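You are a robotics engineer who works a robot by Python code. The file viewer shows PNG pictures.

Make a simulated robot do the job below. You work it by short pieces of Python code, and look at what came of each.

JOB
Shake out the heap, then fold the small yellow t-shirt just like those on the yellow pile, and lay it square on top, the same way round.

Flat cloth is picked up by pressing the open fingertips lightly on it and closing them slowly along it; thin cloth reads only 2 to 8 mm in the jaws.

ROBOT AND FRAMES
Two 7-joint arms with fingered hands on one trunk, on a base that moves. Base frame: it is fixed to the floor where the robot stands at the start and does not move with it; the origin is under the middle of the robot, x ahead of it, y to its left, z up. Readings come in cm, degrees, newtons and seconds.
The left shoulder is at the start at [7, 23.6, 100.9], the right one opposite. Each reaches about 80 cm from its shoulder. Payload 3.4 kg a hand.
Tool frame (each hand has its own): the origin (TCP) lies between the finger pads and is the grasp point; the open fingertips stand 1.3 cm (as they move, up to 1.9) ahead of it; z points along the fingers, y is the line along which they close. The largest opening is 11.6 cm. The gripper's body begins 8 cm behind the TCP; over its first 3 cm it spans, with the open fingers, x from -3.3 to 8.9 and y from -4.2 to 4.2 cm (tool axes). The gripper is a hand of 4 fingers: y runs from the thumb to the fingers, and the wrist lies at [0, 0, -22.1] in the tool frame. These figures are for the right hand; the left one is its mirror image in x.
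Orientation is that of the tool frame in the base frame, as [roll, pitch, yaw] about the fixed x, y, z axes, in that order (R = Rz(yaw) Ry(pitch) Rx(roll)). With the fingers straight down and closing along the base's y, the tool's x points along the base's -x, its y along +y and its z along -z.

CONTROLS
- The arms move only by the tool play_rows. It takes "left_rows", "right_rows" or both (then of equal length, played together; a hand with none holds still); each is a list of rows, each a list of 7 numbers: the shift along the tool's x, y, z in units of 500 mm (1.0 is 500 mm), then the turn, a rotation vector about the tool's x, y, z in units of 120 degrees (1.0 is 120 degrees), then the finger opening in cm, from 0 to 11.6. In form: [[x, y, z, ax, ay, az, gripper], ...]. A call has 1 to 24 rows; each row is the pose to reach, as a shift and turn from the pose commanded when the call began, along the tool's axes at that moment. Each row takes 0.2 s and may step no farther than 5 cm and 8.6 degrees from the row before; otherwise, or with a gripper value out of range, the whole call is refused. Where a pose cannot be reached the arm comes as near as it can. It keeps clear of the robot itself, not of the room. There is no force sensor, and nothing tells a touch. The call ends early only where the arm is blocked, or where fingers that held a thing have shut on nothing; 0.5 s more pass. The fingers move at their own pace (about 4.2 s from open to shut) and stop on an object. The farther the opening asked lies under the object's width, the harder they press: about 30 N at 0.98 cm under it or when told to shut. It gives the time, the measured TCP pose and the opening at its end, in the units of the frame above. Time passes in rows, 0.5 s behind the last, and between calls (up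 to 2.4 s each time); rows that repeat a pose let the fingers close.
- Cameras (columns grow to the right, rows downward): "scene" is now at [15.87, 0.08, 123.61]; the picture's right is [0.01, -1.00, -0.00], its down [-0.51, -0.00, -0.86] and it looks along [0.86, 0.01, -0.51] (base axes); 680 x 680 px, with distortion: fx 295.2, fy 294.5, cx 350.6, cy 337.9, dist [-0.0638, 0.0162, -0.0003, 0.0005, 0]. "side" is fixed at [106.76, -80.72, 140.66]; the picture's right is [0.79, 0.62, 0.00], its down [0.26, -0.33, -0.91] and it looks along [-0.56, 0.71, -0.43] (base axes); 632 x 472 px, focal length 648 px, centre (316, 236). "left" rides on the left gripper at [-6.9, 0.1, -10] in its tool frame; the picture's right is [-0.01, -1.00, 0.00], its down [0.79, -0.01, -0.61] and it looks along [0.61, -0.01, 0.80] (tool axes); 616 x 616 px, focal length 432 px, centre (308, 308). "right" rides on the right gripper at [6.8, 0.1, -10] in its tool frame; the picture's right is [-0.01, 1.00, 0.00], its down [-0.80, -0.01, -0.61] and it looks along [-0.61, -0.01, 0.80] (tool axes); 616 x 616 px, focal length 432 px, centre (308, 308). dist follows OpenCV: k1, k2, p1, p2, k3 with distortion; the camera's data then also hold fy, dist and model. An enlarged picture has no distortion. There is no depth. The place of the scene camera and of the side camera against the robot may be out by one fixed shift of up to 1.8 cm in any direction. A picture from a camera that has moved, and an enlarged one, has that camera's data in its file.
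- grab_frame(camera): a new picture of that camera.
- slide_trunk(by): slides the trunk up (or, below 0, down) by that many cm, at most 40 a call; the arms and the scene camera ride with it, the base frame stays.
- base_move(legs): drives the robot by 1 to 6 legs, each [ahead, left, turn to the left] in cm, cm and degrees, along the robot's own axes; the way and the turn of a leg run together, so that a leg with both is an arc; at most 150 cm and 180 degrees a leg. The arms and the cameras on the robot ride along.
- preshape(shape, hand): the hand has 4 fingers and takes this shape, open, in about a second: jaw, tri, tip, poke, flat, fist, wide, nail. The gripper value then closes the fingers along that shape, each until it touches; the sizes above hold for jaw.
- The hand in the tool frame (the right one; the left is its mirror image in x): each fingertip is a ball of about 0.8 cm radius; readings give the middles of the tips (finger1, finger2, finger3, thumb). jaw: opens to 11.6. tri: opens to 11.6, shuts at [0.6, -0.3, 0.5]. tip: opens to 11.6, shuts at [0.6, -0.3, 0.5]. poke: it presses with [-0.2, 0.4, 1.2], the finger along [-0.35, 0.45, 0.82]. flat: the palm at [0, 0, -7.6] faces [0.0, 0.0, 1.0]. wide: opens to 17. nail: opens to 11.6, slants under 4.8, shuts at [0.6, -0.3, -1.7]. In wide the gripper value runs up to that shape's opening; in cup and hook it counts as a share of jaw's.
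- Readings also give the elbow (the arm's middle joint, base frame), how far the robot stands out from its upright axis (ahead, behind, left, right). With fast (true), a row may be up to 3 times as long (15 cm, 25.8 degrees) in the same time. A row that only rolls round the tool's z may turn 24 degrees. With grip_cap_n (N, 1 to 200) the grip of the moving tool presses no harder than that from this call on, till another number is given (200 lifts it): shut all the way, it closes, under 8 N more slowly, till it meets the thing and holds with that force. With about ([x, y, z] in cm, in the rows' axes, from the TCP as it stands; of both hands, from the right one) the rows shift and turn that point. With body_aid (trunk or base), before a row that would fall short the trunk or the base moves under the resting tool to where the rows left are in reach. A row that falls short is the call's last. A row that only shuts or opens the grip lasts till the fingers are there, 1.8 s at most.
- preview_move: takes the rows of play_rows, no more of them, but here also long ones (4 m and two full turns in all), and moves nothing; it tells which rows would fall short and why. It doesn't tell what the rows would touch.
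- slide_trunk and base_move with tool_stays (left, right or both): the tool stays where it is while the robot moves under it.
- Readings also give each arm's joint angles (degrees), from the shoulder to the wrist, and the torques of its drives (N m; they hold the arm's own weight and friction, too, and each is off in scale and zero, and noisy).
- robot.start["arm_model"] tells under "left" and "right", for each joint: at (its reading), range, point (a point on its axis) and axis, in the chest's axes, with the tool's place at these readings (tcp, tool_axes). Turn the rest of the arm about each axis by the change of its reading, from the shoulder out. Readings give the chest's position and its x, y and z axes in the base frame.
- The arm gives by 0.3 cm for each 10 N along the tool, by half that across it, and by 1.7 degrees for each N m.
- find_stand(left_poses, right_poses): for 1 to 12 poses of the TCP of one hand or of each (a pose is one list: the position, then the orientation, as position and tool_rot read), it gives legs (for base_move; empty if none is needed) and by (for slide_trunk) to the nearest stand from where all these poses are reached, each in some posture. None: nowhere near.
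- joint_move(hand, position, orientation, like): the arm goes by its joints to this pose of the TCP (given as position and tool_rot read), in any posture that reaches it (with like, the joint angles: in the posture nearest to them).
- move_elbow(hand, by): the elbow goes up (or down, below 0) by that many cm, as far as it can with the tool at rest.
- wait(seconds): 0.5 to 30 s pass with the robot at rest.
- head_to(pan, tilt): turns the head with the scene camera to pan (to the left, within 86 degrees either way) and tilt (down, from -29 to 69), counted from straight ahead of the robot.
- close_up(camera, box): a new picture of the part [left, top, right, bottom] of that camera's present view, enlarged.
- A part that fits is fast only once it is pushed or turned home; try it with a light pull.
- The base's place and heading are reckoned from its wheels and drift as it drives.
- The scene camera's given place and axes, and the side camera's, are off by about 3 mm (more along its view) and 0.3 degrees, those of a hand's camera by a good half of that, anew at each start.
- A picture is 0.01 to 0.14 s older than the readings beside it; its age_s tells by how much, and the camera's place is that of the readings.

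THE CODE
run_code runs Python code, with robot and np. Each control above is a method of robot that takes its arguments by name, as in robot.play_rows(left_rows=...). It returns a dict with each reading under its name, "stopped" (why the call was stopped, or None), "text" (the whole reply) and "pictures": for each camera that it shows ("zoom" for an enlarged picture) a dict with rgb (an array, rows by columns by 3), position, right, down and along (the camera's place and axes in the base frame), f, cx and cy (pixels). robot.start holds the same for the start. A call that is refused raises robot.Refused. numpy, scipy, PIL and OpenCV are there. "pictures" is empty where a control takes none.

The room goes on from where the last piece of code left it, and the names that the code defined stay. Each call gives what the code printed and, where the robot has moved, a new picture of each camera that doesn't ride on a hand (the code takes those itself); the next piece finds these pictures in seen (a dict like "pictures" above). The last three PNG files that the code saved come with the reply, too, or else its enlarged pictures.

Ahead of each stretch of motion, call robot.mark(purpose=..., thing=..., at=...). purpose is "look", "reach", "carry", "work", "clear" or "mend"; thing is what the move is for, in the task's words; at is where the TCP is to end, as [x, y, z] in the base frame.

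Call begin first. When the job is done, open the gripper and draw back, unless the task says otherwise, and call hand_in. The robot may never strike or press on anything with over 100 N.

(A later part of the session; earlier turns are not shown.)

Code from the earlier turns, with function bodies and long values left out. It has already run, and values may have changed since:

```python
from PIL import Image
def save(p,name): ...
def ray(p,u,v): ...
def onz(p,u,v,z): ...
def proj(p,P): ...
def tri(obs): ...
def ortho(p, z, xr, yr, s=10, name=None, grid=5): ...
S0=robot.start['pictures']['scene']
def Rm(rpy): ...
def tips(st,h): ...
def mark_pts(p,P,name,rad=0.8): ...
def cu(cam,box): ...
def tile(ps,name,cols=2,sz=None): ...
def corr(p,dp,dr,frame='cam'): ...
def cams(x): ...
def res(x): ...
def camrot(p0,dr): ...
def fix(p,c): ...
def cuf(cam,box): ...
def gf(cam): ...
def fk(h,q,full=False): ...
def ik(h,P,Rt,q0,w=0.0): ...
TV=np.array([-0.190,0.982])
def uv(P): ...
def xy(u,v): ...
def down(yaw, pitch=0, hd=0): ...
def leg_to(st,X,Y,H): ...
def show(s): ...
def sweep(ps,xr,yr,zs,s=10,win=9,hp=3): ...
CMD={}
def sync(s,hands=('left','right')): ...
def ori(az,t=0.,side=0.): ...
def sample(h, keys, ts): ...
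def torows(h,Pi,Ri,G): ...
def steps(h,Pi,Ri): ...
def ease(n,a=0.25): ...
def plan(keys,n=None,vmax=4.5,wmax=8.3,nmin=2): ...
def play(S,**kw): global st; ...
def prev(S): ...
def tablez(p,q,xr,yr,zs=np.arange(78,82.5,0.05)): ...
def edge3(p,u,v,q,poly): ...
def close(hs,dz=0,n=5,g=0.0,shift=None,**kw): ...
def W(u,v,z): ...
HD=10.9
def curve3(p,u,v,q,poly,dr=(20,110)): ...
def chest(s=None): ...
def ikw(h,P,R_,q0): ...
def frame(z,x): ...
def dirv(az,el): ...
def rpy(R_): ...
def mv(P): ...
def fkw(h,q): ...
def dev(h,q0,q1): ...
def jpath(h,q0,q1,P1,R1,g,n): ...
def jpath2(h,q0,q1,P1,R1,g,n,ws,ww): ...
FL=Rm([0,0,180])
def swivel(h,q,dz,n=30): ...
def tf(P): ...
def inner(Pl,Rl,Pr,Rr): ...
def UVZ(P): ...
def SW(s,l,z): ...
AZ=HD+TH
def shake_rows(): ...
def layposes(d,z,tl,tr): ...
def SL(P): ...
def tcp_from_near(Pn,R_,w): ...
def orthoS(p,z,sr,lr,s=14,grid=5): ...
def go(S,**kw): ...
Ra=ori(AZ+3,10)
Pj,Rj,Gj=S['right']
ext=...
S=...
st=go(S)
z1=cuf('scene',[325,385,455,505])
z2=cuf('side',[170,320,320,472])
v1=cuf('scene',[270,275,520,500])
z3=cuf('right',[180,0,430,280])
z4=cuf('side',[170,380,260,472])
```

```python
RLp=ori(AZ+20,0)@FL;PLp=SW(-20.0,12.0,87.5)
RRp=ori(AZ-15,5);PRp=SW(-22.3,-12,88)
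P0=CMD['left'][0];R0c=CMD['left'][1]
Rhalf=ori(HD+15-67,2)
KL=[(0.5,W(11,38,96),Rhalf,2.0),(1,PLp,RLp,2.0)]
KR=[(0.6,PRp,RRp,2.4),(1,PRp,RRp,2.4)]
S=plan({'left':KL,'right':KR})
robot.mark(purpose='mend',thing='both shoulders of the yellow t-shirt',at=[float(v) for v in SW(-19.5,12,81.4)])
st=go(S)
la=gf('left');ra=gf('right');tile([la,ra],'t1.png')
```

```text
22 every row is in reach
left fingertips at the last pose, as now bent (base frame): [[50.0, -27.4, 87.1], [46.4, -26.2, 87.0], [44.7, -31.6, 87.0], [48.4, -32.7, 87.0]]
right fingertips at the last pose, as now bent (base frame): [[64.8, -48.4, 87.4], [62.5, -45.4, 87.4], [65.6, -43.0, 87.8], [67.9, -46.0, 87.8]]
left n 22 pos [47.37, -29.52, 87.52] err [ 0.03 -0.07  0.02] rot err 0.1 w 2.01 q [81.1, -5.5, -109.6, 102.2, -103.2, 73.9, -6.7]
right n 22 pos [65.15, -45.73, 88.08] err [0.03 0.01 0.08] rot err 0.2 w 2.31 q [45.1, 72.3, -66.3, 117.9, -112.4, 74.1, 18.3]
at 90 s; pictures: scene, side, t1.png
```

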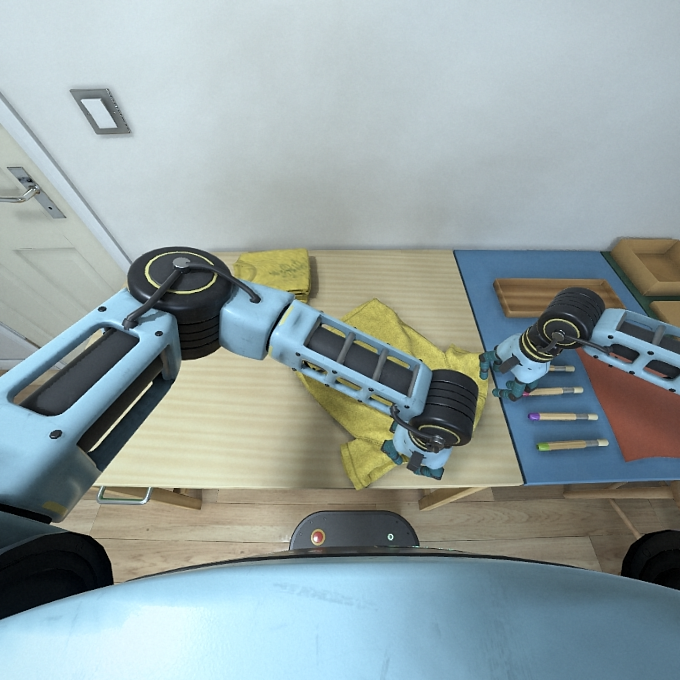

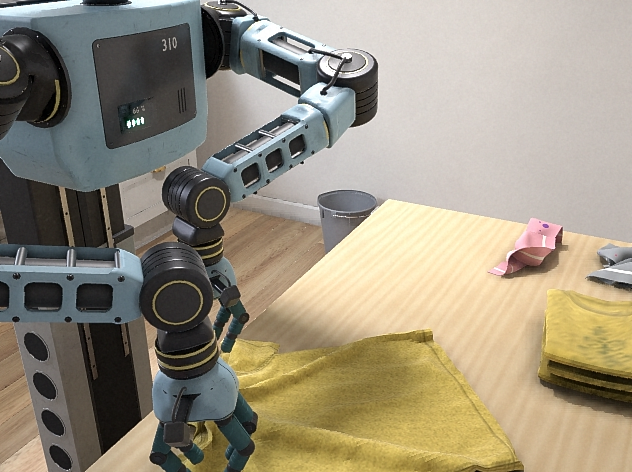

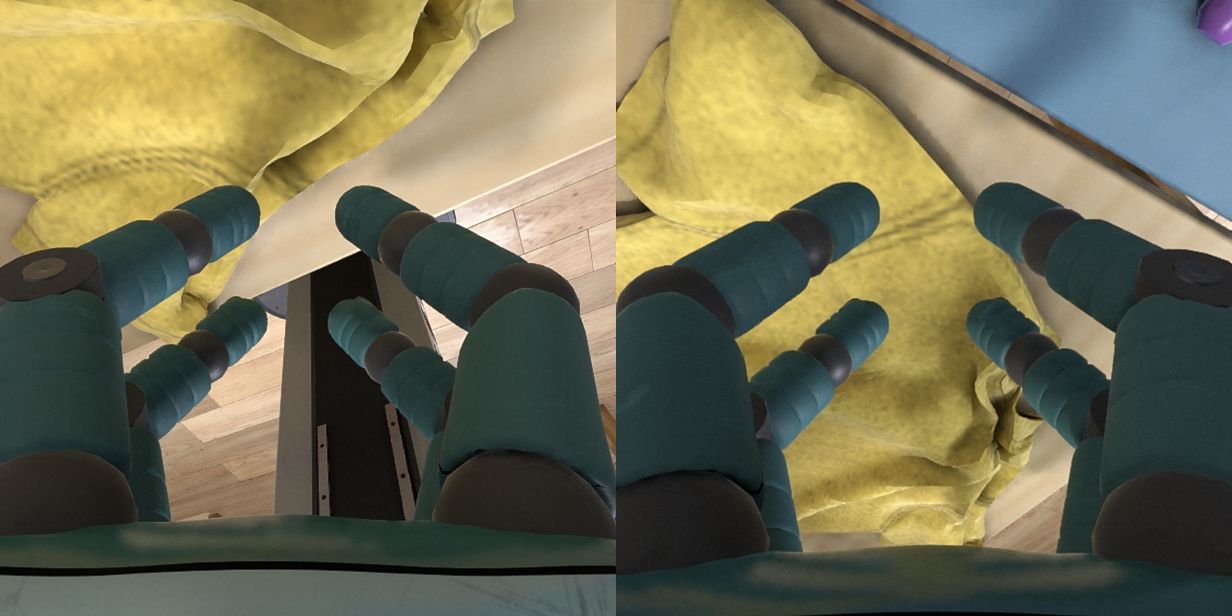

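```python
lz=cuf('left',[130,0,520,350]);rz=cuf('right',[130,30,470,400])
o1=orthoS(lz,80.5,[-27,-12],[0,22],30,1);o2=orthoS(rz,80.5,[-27,-12],[-22,0],30,1)
tile([o1,o2],'t1.png');tile([lz,rz],'t2.png')
```

```text
at 90 s; pictures: t1.png, t2.png
```

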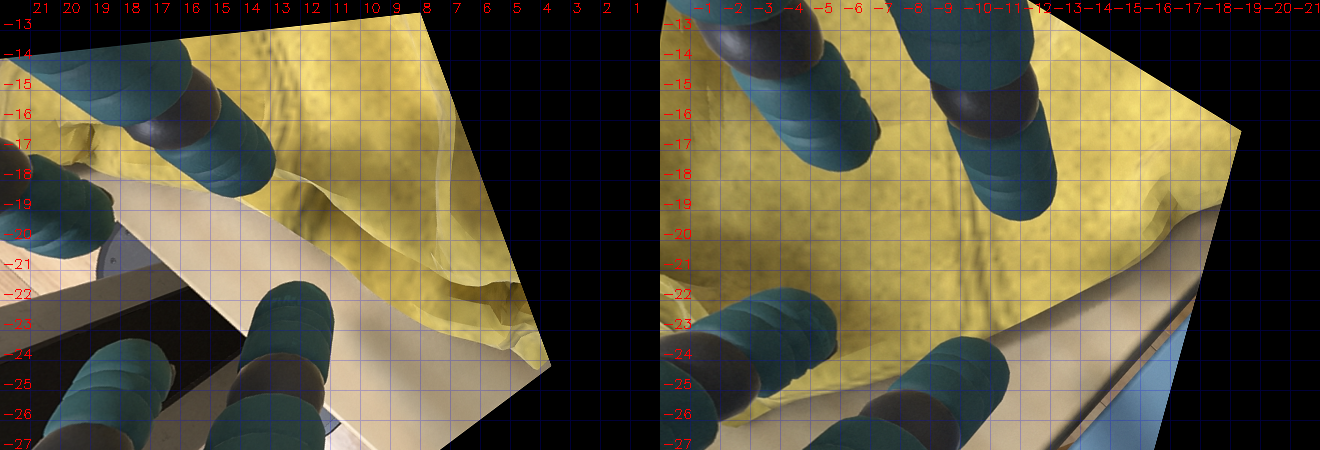

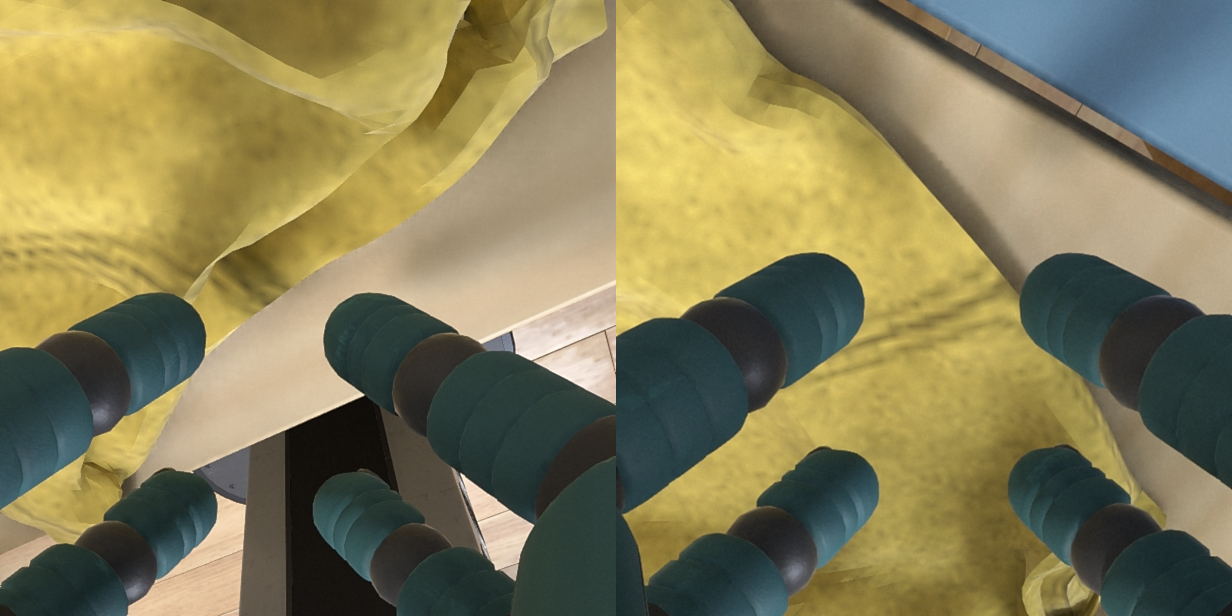

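```python
def sv(ds,dl,dz=0): return SW(ds,dl,dz)-SW(0,0,0)
nL=np.array([np.cos(np.radians(-35)),np.sin(np.radians(-35))]);nR=np.array([np.cos(np.radians(24)),np.sin(np.radians(24))])
EL=np.array([-20.7,10.8]);ER=np.array([-23.15,-10.3])
RLg=ori(AZ-35,0)@FL;RRg=ori(AZ+24,0)
def at(E,n_,d,z): return SW(*(E+d*n_),z)
KL=[(0.45,at(EL,nL,-1.3,83.6),RLg,2.0),(0.56,at(EL,nL,-0.85,81.4),RLg,2.0),(0.62,at(EL,nL,-1.0,81.35),RLg,2.0),(0.9,at(EL,nL,-3.8,81.35),RLg,2.0),(1,at(EL,nL,-3.8,83.0),RLg,2.0)]
KR=[(0.5,at(ER,nR,0.8,84),RRg,2.3),(0.65,at(ER,nR,0.8,81.45),RRg,2.3),(1,at(ER,nR,0.8,81.4),RRg,2.3)]
ts=np.arange(1,19)/18
S={'left':sample('left',KL,ts),'right':sample('right',KR,ts)};print([steps(h,*S[h][:2]) for h in S])
st=go(S)
la=gf('left');ra=gf('right');tile([la,ra],'t1.png')
```

```text
[(np.float64(1.2163939395113041), np.float64(6.790123456790126)), (np.float64(1.1623608333969742), np.float64(4.367425841349145))]
18 every row is in reach
left fingertips at the last pose, as now bent (base frame): [[46.6, -33.2, 82.6], [45.5, -29.6, 82.6], [42.0, -30.7, 82.6], [43.2, -34.3, 82.5]]
right fingertips at the last pose, as now bent (base frame): [[64.9, -47.0, 81.0], [61.2, -46.1, 81.0], [62.1, -42.2, 81.0], [65.8, -43.1, 81.0]]
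left n 18 pos [44.28, -31.88, 82.97] err [ 0.02  0.02 -0.03] rot err 0.3 w 1.91 q [76.0, -12.9, -115.7, 96.7, -107.3, 70.3, -56.9]
right n 18 pos [63.43, -44.58, 81.58] err [0.   0.04 0.18] rot err 0.3 w 2.18 q [42.9, 64.1, -72.8, 110.5, -118.1, 73.0, -18.3]
at 94 s; pictures: scene, side, t1.png
```

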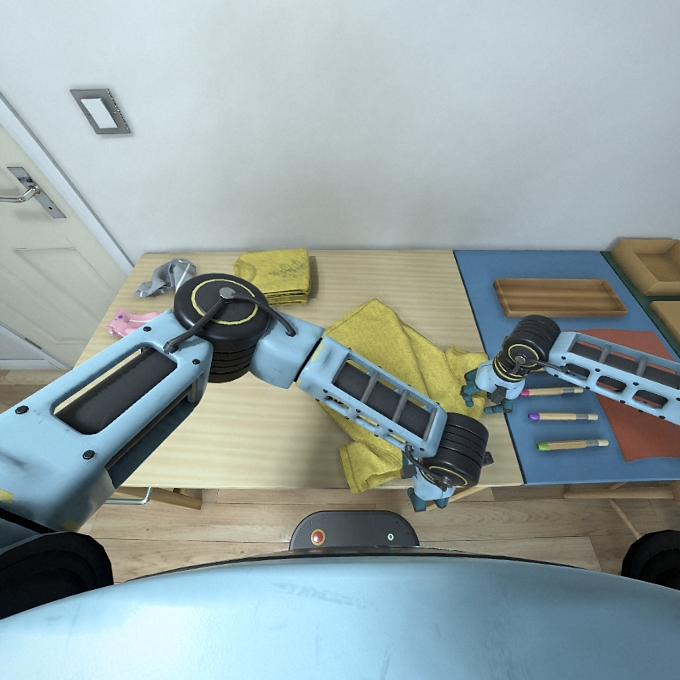

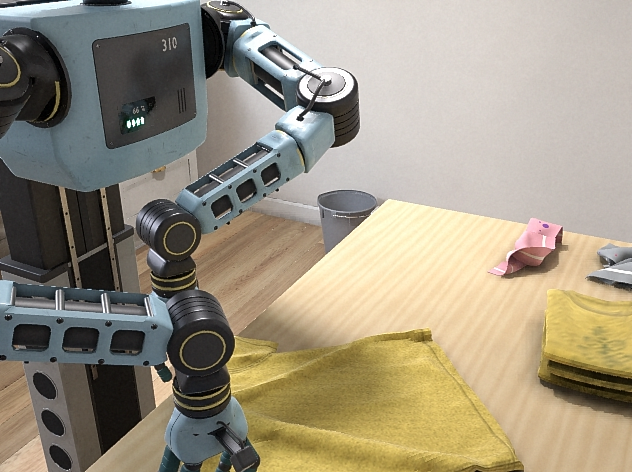

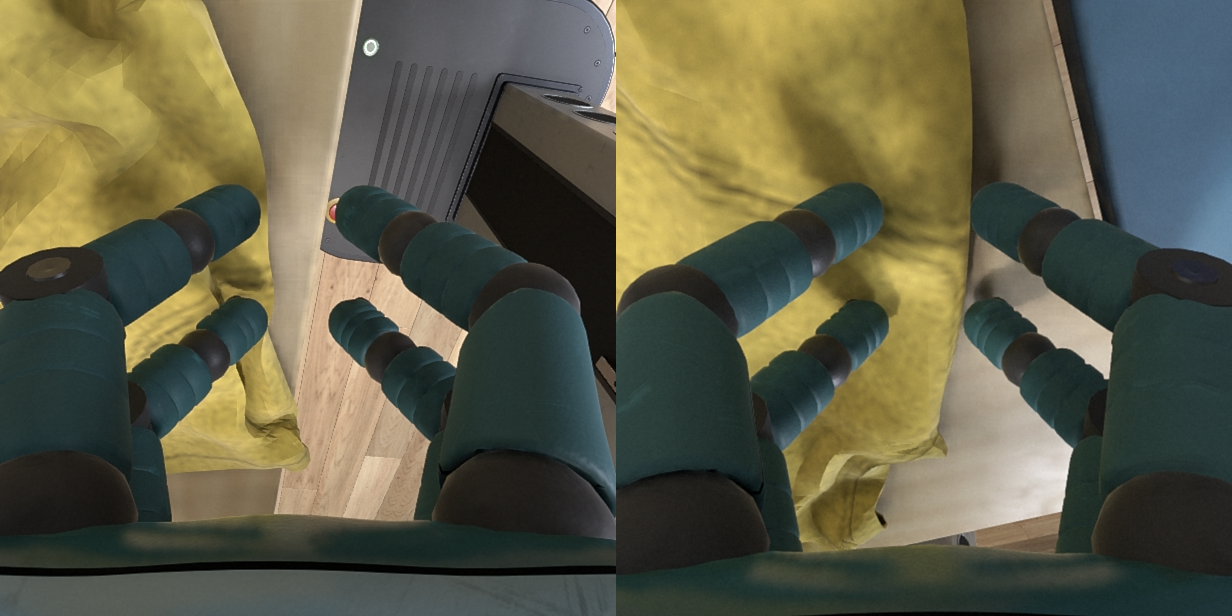

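```python
lz=cuf('left',[60,20,460,480]);o1=orthoS(lz,80.5,[-28,-12],[3,23],30,1);tile([o1,lz],'t1.png')
print([SL(t) for t in tips(st,'left')],[SL(t) for t in tips(st,'right')])
```

```text
[array([-23.4,  10.4,  82.4]), array([-21.2,  13.5,  82.5]), array([-24.1,  15.6,  82.5]), array([-26.3,  12.5,  82.4])] [array([-23.3, -12.4,  81.1]), array([-24.9,  -9. ,  81.1]), array([-21.3,  -7.4,  81.1]), array([-19.8, -10.8,  81.1])]
at 94 s; pictures: t1.png
```

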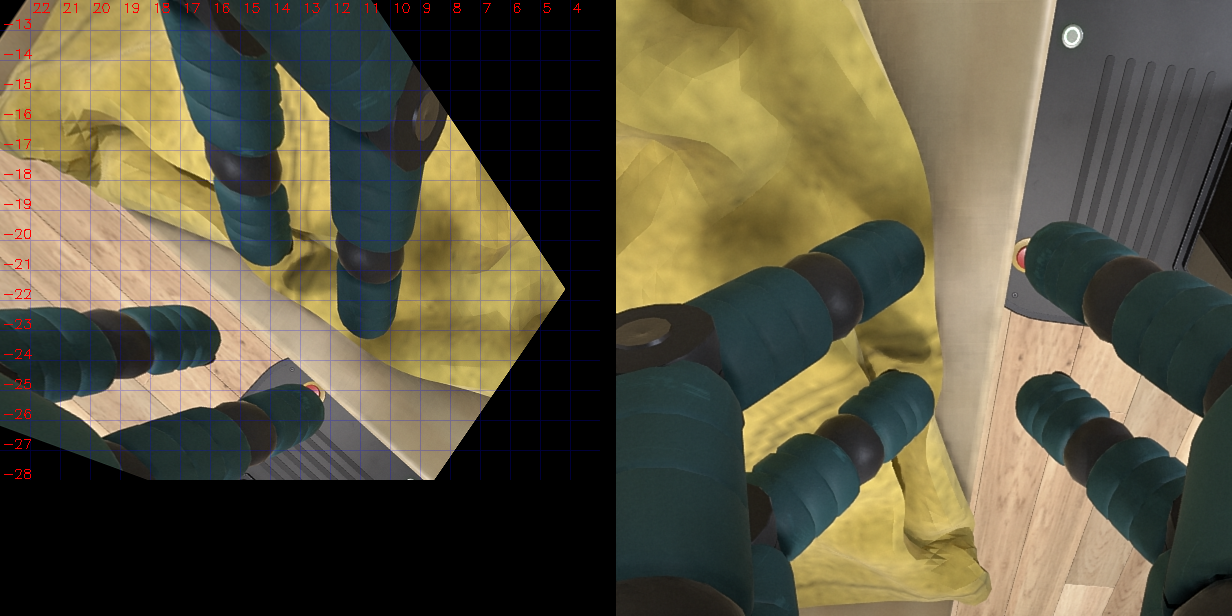

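```python
nL=np.array([np.cos(np.radians(-28)),np.sin(np.radians(-28))]);EL=np.array([-24.1,10.1]);RLg=ori(AZ-28,0)@FL
S=plan({'left':[(0.55,at(EL,nL,0.75,82.8),RLg,2.0),(1,at(EL,nL,0.75,81.4),RLg,2.0)]},n=5);st=go(S);print([SL(t) for t in tips(st,'left')])
la=gf('left')
st=close(['left','right'],dz=-0.35,n=5,shift={'left':sv(*(0.3*nL)),'right':sv(*(0.3*nR))})
print(st['left_fingertips'],st['right_fingertips'])
lb=gf('left');rb=gf('right');tile([la,lb,rb],'t1.png',cols=3)
```

```text
5 every row is in reach
left fingertips at the last pose, as now bent (base frame): [[49.6, -34.5, 80.9], [48.0, -31.1, 80.9], [44.7, -32.6, 81.0], [46.3, -36.0, 80.9]]
left n 5 pos [47.13, -33.56, 81.51] err [ 0.06 -0.01  0.11] rot err 0.2 w 1.95 q [73.2, -15.8, -115.5, 86.5, -106.3, 69.3, -56.8]
[array([-22.8,   7.2,  81. ]), array([-21. ,  10.6,  81. ]), array([-24.1,  12.2,  81.1]), array([-25.8,   8.9,  81. ])]
left n 6 pos [47.3, -33.49, 81.21] err [-0.04 -0.07  0.16] rot err 0.2 w 1.25 q [72.9, -15.8, -115.7, 85.8, -106.2, 68.9, -57.5]
right n 6 pos [63.49, -44.34, 81.29] err [-0.   -0.01  0.24] rot err 0.3 w 1.19 q [42.8, 63.3, -73.0, 109.9, -118.6, 72.9, -18.2]
[[-1.88, 0.54, 0.11], [1.84, 0.73, 0.2], [1.93, -0.77, 0.24], [-1.92, -0.85, 0.21]] [[1.88, 0.64, 0.05], [-1.97, 0.62, 0.17], [-1.89, -0.85, 0.2], [1.86, -0.88, 0.22]]
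at 98 s; pictures: scene, side, t1.png
```

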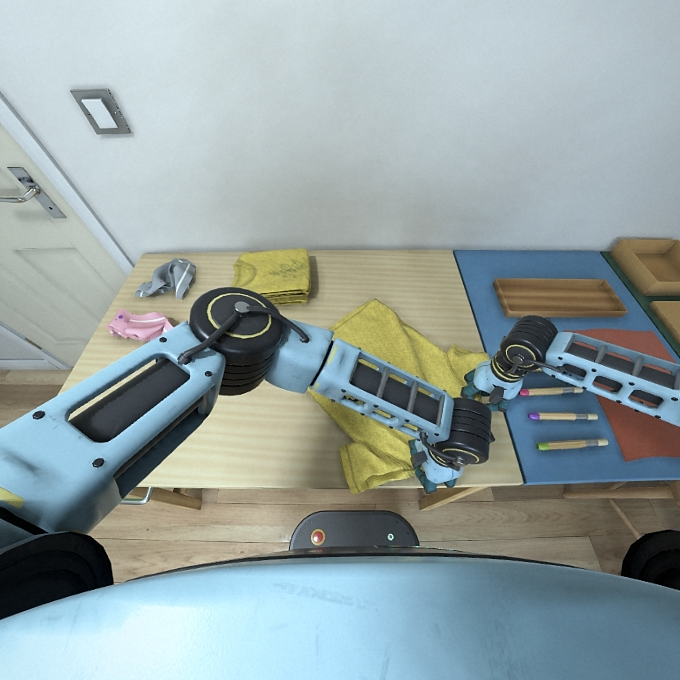

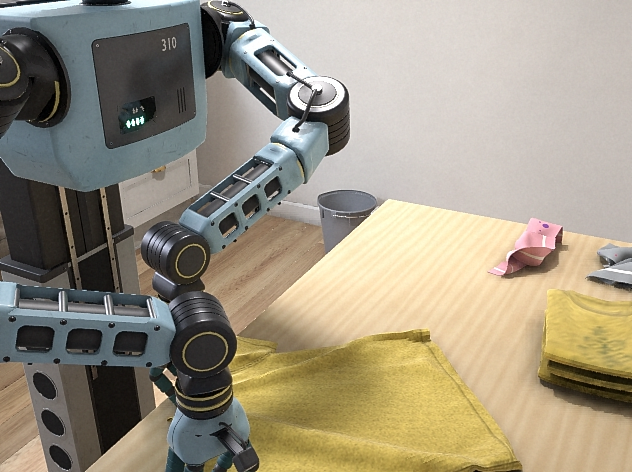

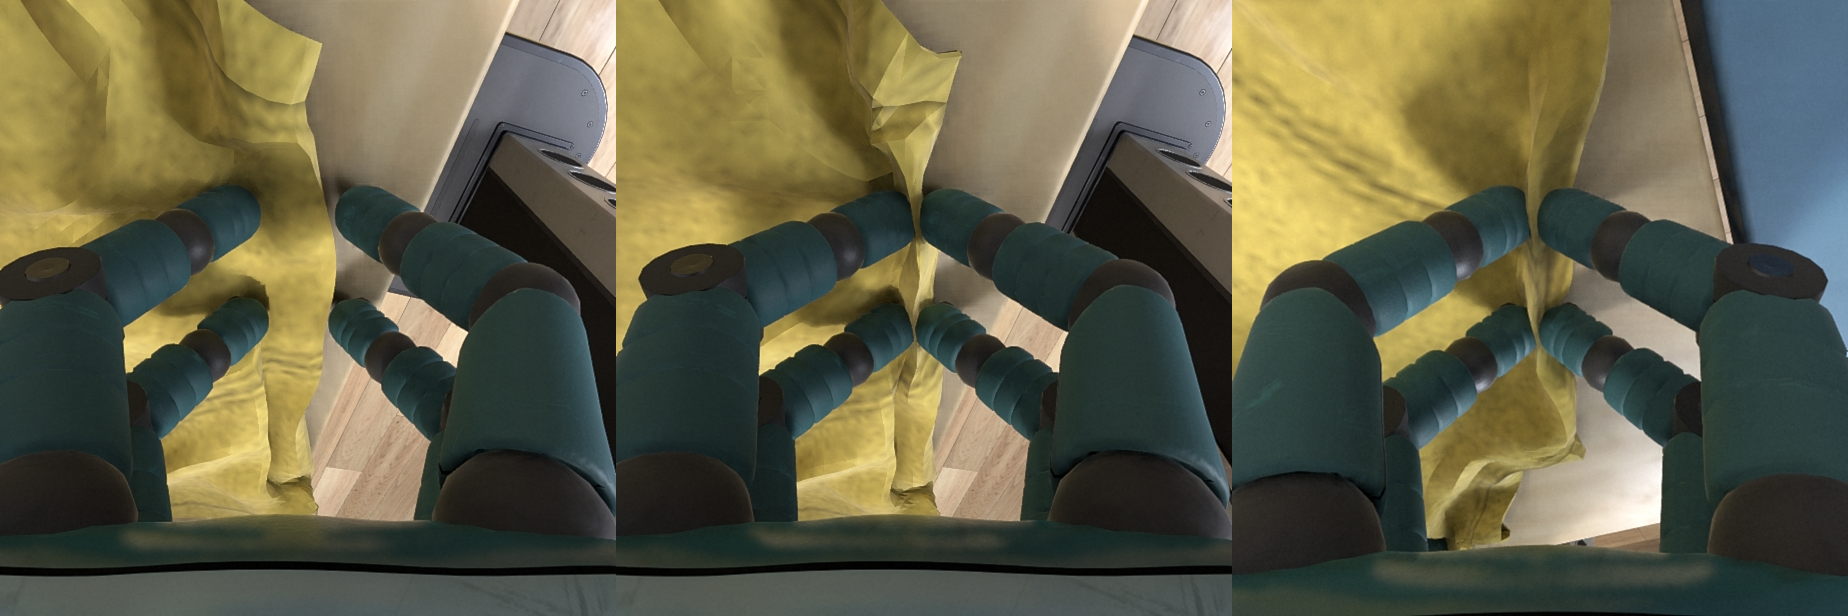

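```python
print(SL(CMD['left'][0]),SL(CMD['right'][0]))
LL,LR=10.7,-13.7
KL=[(0.15,SW(-22,10.0,86),ori(AZ-24,3,0)@FL,0),(0.45,SW(-11,LL,101),ori(AZ-12,22,-5)@FL,0),(0.75,SW(3,LL,115),ori(AZ-3,42,-8)@FL,0),(1,SW(12,LL,124.5),ori(AZ,52,-8)@FL,0)]
KR=[(0.15,SW(-21,-11.8,85.7),ori(AZ+21,6,0),0),(0.45,SW(-10.3,LR,100.3),ori(AZ+10,25,5),0),(0.75,SW(3.3,LR,114),ori(AZ+3,44,8),0),(1,SW(12,LR,123.5),ori(AZ,52,8),0)]
S=plan({'left':KL,'right':KR},vmax=4.0)
robot.mark(purpose='mend',thing='yellow t-shirt: lift it by the shoulders and shake it out again',at=[float(v) for v in KR[-1][1]])
st=go(S)
la=gf('left');ra=gf('right');tile([la,ra],'t1.png')
```

```text
[-23.2   9.6  81.1] [-22.1  -9.9  81. ]
24 every row is in reach
left fingertips at the last pose, as now bent (base frame): [[69.3, -5.6, 125.3], [66.4, -3.2, 124.8], [66.0, -4.0, 123.6], [69.0, -6.4, 124.1]]
right fingertips at the last pose, as now bent (base frame): [[88.4, -20.7, 122.9], [85.4, -18.4, 123.3], [86.1, -17.8, 124.4], [89.1, -20.0, 124.0]]
left n 24 pos [67.55, -4.82, 124.71] err [-0.11 -0.14  0.21] rot err 0.1 w 1.25 q [133.4, 18.0, -106.3, 105.4, -98.3, 101.8, -57.0]
right n 24 pos [87.14, -19.37, 123.69] err [-0.    0.02  0.19] rot err 0.2 w 1.06 q [83.4, 28.4, -52.6, 73.2, -98.8, 68.7, 0.6]
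at 104 s; pictures: scene, side, t1.png
```

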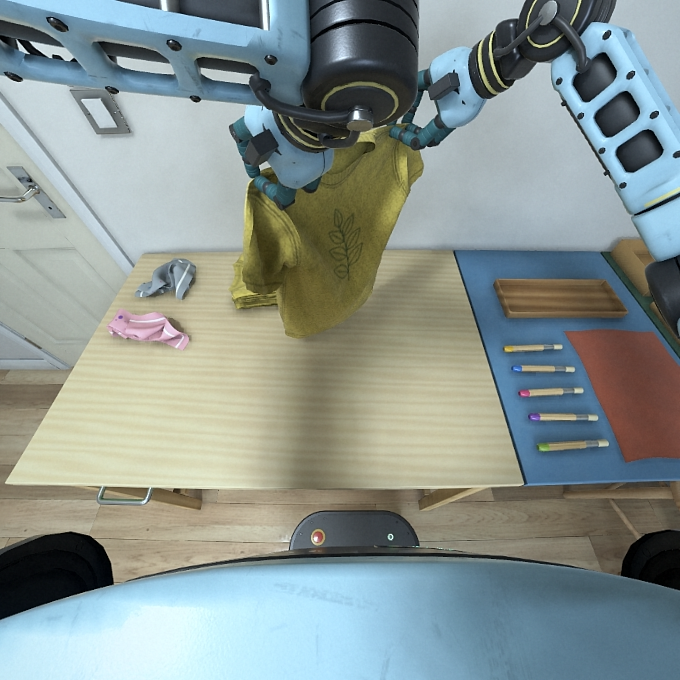

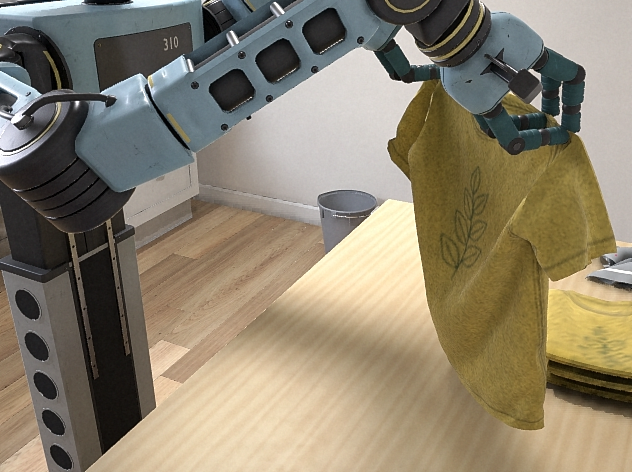

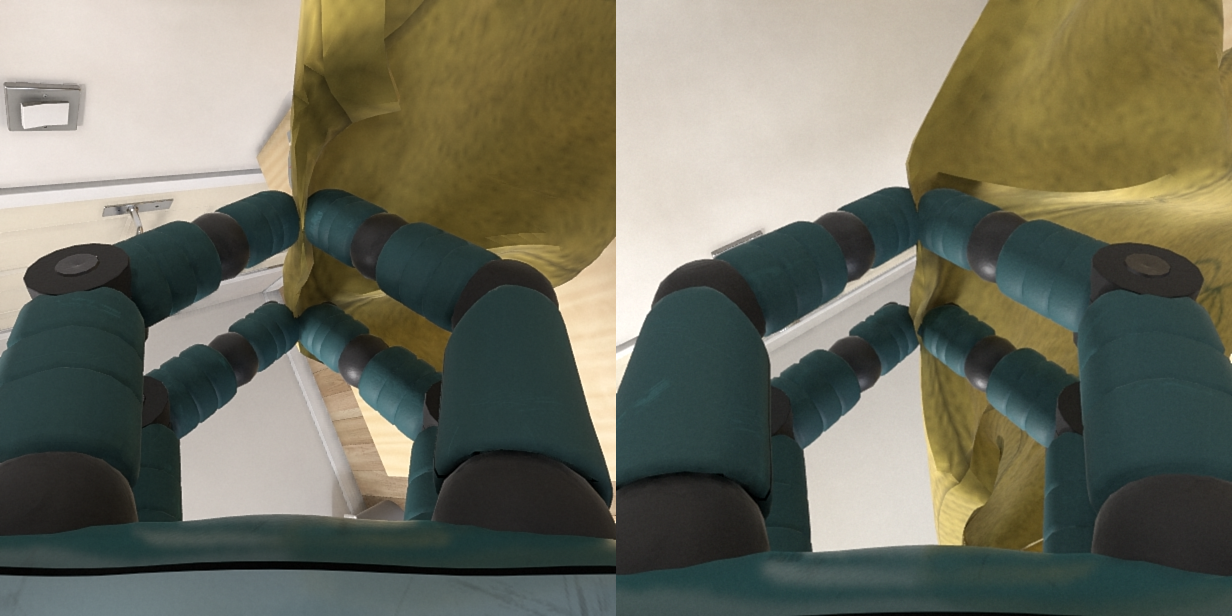

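```python
s1=cuf('scene',[215,110,455,350]);s2=cuf('side',[370,60,632,445]);tile([s1,s2],'t1.png')
s3=cuf('left',[230,0,480,400]);s4=cuf('right',[230,120,480,560]);tile([s3,s4],'t2.png')
```

```text
at 107 s; pictures: t1.png, t2.png
```

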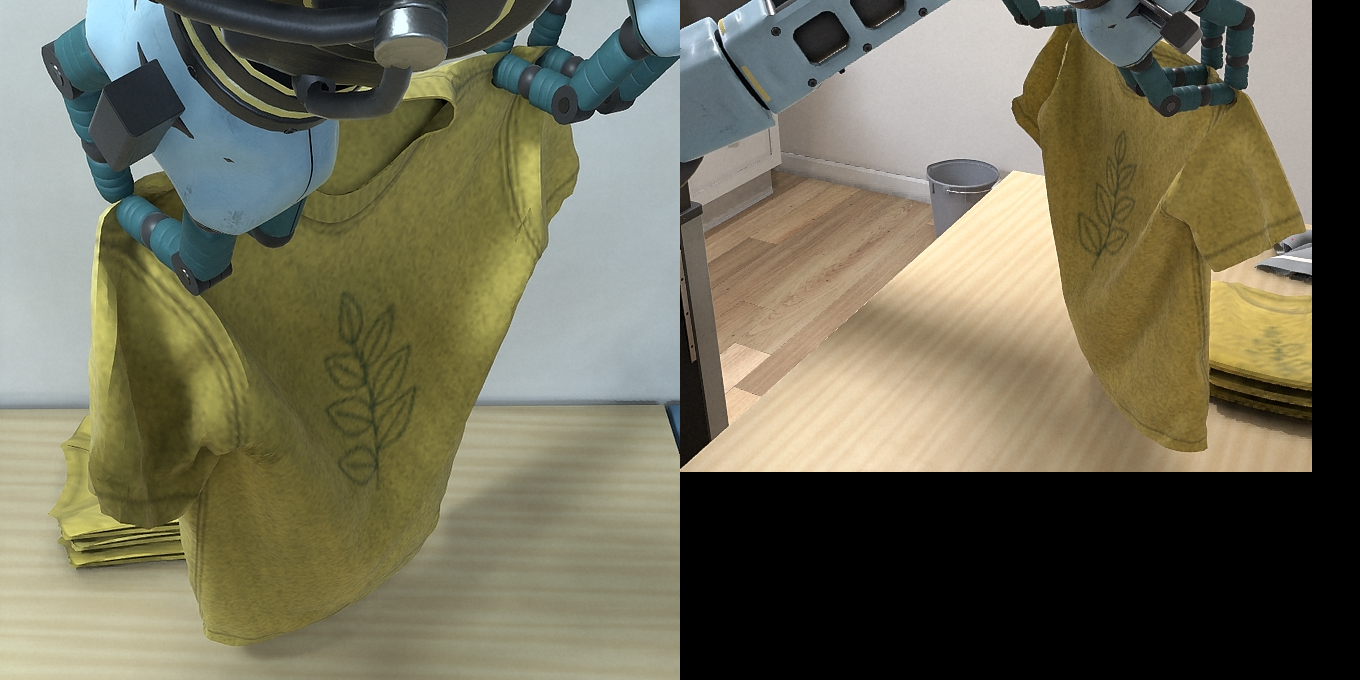

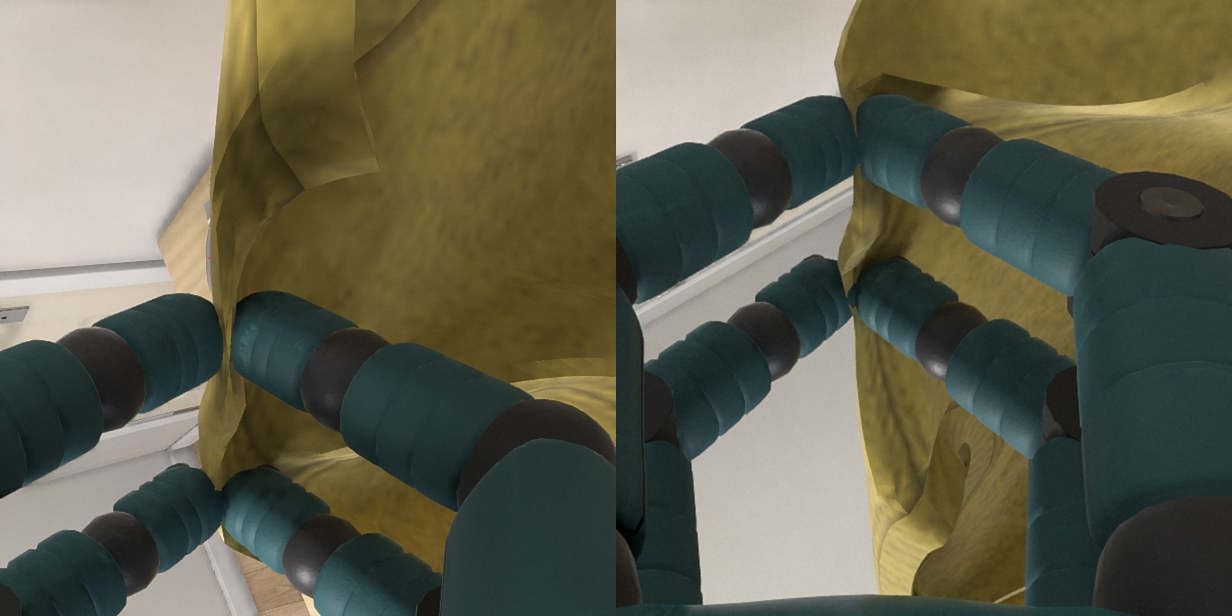

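```python
KL=[(0.2,SW(22,LL,122),ori(AZ,52,-8)@FL,0),(0.32,SW(18,LL,114.5),ori(AZ,50,-7)@FL,0),(0.5,SW(8,LL,105),ori(AZ-3,44,-5)@FL,0),(0.7,SW(-4,LL,96),ori(AZ-6,36,-3)@FL,0),(0.88,SW(-15,LL,88),ori(AZ-9,26,0)@FL,0),(1,SW(-19,LL,82.2),ori(AZ-12,20,0)@FL,0)]
KR=[(0.2,SW(22,LR,121),ori(AZ,52,8),0),(0.32,SW(18.3,LR,113.6),ori(AZ,50,7),0),(0.5,SW(8.5,LR,104.3),ori(AZ+3,45,5),0),(0.7,SW(-3.3,LR,95.6),ori(AZ+6,39,3),0),(0.88,SW(-14.2,LR,88),ori(AZ+9,31,0),0),(1,SW(-18.2,LR,82.3),ori(AZ+12,25,0),0)]
ts=np.concatenate([0.2*ease(6,0.4),0.2+0.8*ease(18,0.15)])
S={'left':sample('left',KL,ts),'right':sample('right',KR,ts)};print([steps(h,*S[h][:2]) for h in S])
robot.mark(purpose='carry',thing='yellow t-shirt: lay it flat on the table',at=[float(v) for v in KR[-1][1]])
st=go(S)
la=gf('left');ra=gf('right');tile([la,ra],'t1.png')
```

```text
[(np.float64(4.151491877350423), np.float64(3.175790656070583)), (np.float64(4.053988801405836), np.float64(2.7979392690639817))]
24 every row is in reach
left fingertips at the last pose, as now bent (base frame): [[50.7, -30.5, 82.3], [48.3, -27.5, 82.3], [47.3, -28.5, 81.7], [49.8, -31.3, 81.7]]
right fingertips at the last pose, as now bent (base frame): [[70.5, -44.7, 82.1], [67.1, -43.1, 82.0], [67.6, -42.0, 82.6], [71.0, -43.8, 82.6]]
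left n 24 pos [49.15, -29.37, 82.31] err [0.17 0.06 0.11] rot err 0.6 w 1.25 q [68.6, -16.9, -115.6, 89.6, -123.1, 89.1, -33.0]
right n 24 pos [69.03, -43.48, 82.39] err [0.09 0.02 0.09] rot err 0.5 w 1.02 q [36.3, 71.0, -66.8, 104.4, -102.4, 43.7, -25.6]
at 113 s; pictures: scene, side, t1.png
```

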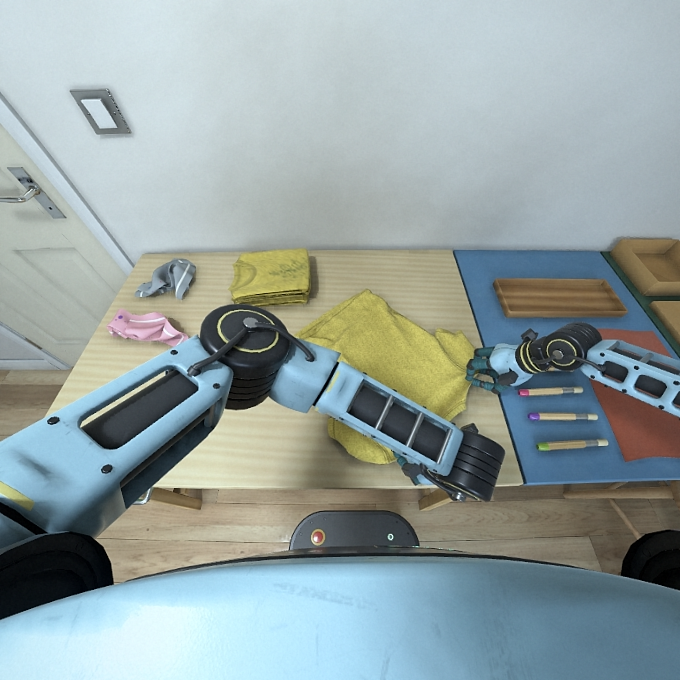

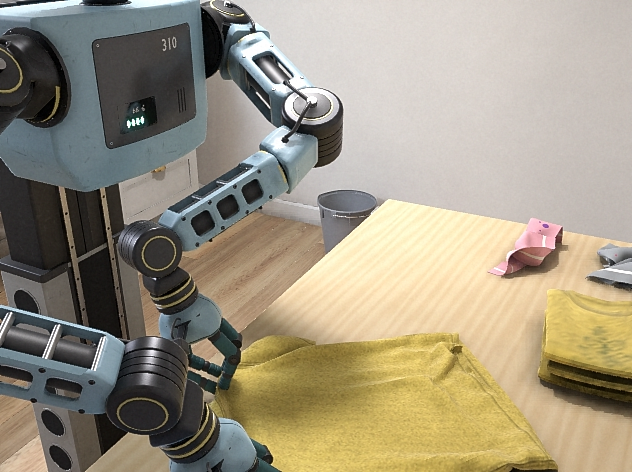

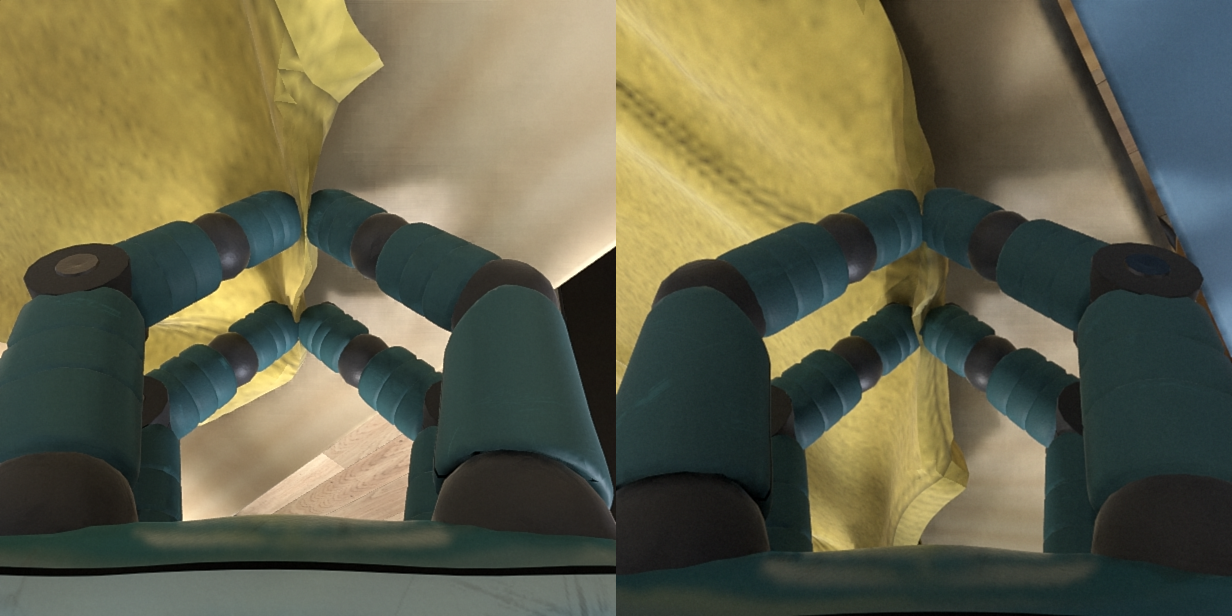

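```python
Pl0,Rl0,_=CMD['left'];Pr0,Rr0,_=CMD['right']
KL=[(0.12,Pl0+[0,0,0.2],Rl0,2.4),(0.22,Pl0+sv(-1,0.3,2),Rl0,2.4),(0.38,Pl0+sv(1,3,9),ori(AZ-20,10)@FL,2.4),(1,W(27,60,97),ori(AZ-75,0)@FL,2.4)]
KR=[(0.12,Pr0+[0,0,0.2],Rr0,2.4),(0.22,Pr0+sv(-1,-0.3,2),Rr0,2.4),(0.6,Pr0+sv(-2,-2,11),ori(AZ+12,15),2.4),(1,Pr0+sv(-2,-2,11),ori(AZ+12,15),2.4)]
S=plan({'left':KL,'right':KR})
robot.mark(purpose='clear',thing='yellow t-shirt',at=[float(v) for v in KL[-1][1]])
st=go(S)
v1=cuf('scene',[275,265,505,490]);save(v1,'z.png');Image.fromarray(orthoS(v1,80.6,[-28,28],[-30,30],16)).save('o1.png')
```

```text
25 every row is in reach
left fingertips at the last pose, as now bent (base frame): [[62.1, 9.5, 97.1], [63.6, 13.0, 97.0], [62.3, 13.5, 97.0], [60.8, 10.1, 97.0]]
right fingertips at the last pose, as now bent (base frame): [[70.9, -47.4, 93.2], [67.4, -46.0, 93.1], [68.0, -44.7, 93.4], [71.3, -46.4, 93.5]]
left n 25 pos [62.26, 11.46, 97.13] err [ 0.05 -0.14  0.13] rot err 0.2 w 2.54 q [91.4, 58.9, -99.6, 100.9, -91.0, 81.3, -170.9]
right n 25 pos [69.34, -46.23, 93.42] err [0.01 0.07 0.12] rot err 0.4 w 2.44 q [47.0, 77.1, -59.2, 113.2, -97.4, 68.4, -21.0]
at 120 s; pictures: scene, side, z.png, o1.png
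```

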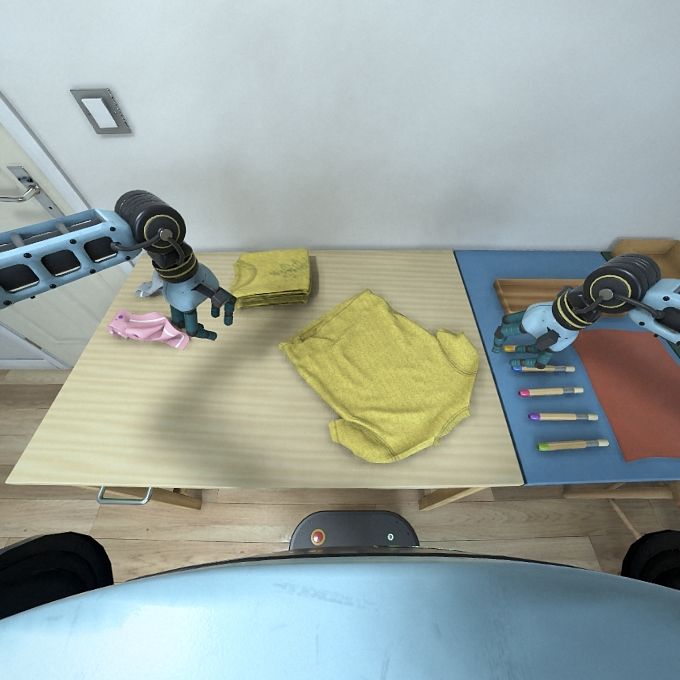

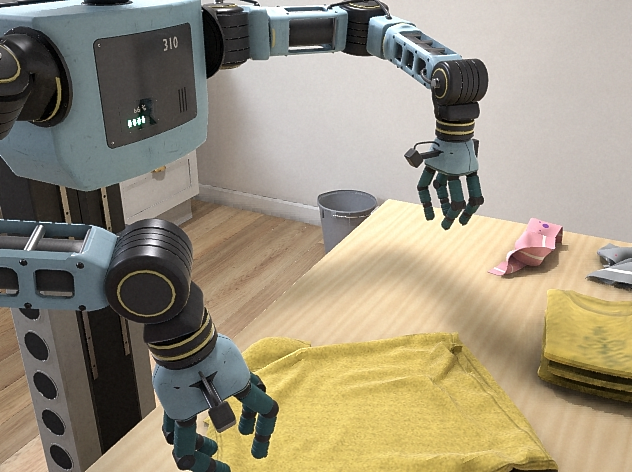

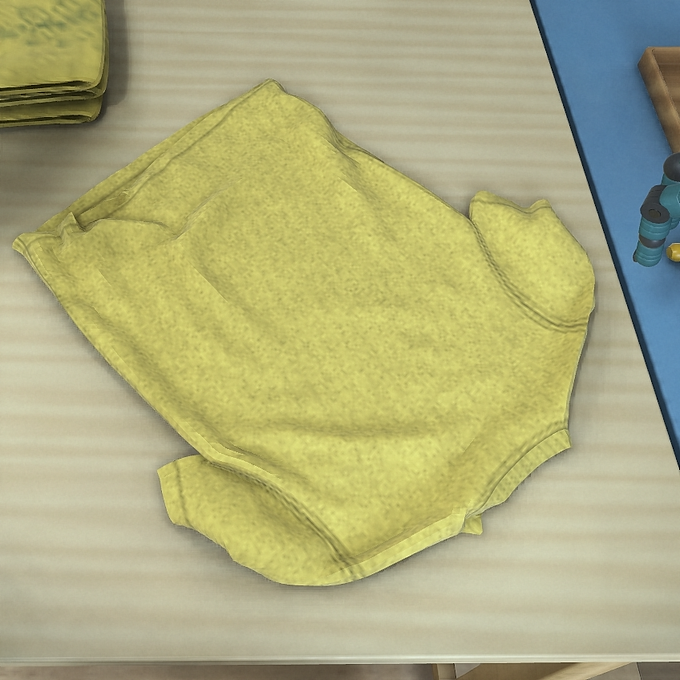

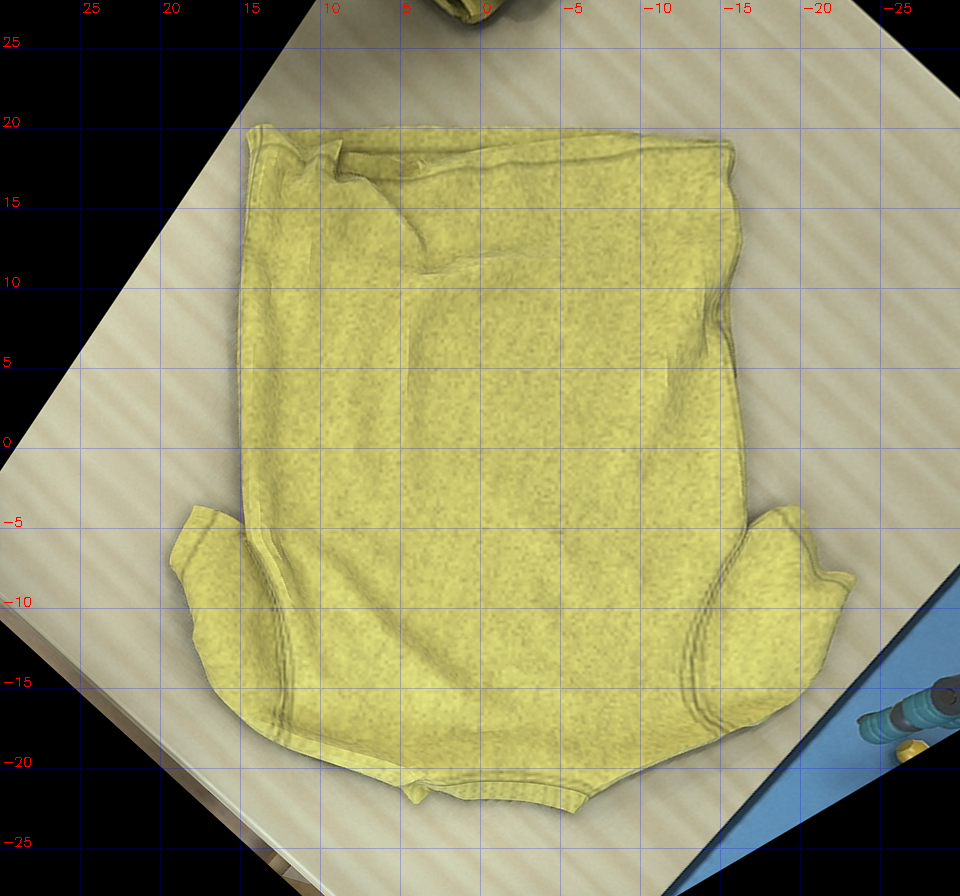

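```python
Sf=fix(S0,'scene')
def onv(p,u,v_,vv):
    o,d=ray(p,u,v_);t=(vv-uv(o)[1])/(d[:2]@TV);return UVZ(o+d*t)
print('stretcher',onv(Sf,510,575,4),onv(Sf,482,520,4),'bar',onv(Sf,480,510,5),onv(Sf,480,520,5))
print([UVZ(onz(Sf,380,535,z)) for z in (15,20,25,30)],[UVZ(onz(Sf,280,553,z)) for z in (15,20,25,30)])
print('base front',[UVZ(onz(fix(seen['scene'],'scene'),355,511,z)) for z in (15,20,25)])
z1=cuf('scene',[405,305,520,420]);z2=cuf('scene',[300,385,415,490]);tile([z1,z2],'t1.png')
z3=gf('right');z4=cuf('scene',[270,270,410,400]);tile([z3,z4],'t2.png')
```

```text
stretcher [ 6.5  4.  16.4] [22.9  4.  17.5] bar [24.4  5.  21.6] [22.8  5.  18.1]
[array([26.3, 39.6, 15. ]), array([24.1, 40.5, 20. ]), array([21.9, 41.4, 25. ]), array([19.8, 42.2, 30. ])] [array([26.7, 73.1, 15. ]), array([24.5, 72.4, 20. ]), array([22.3, 71.7, 25. ]), array([20.1, 71. , 30. ])]
base front [array([ 1.2, 31.6, 15. ]), array([ 0.8, 31.6, 20. ]), array([ 0.5, 31.7, 25. ])]
at 120 s; pictures: t1.png, t2.png
```

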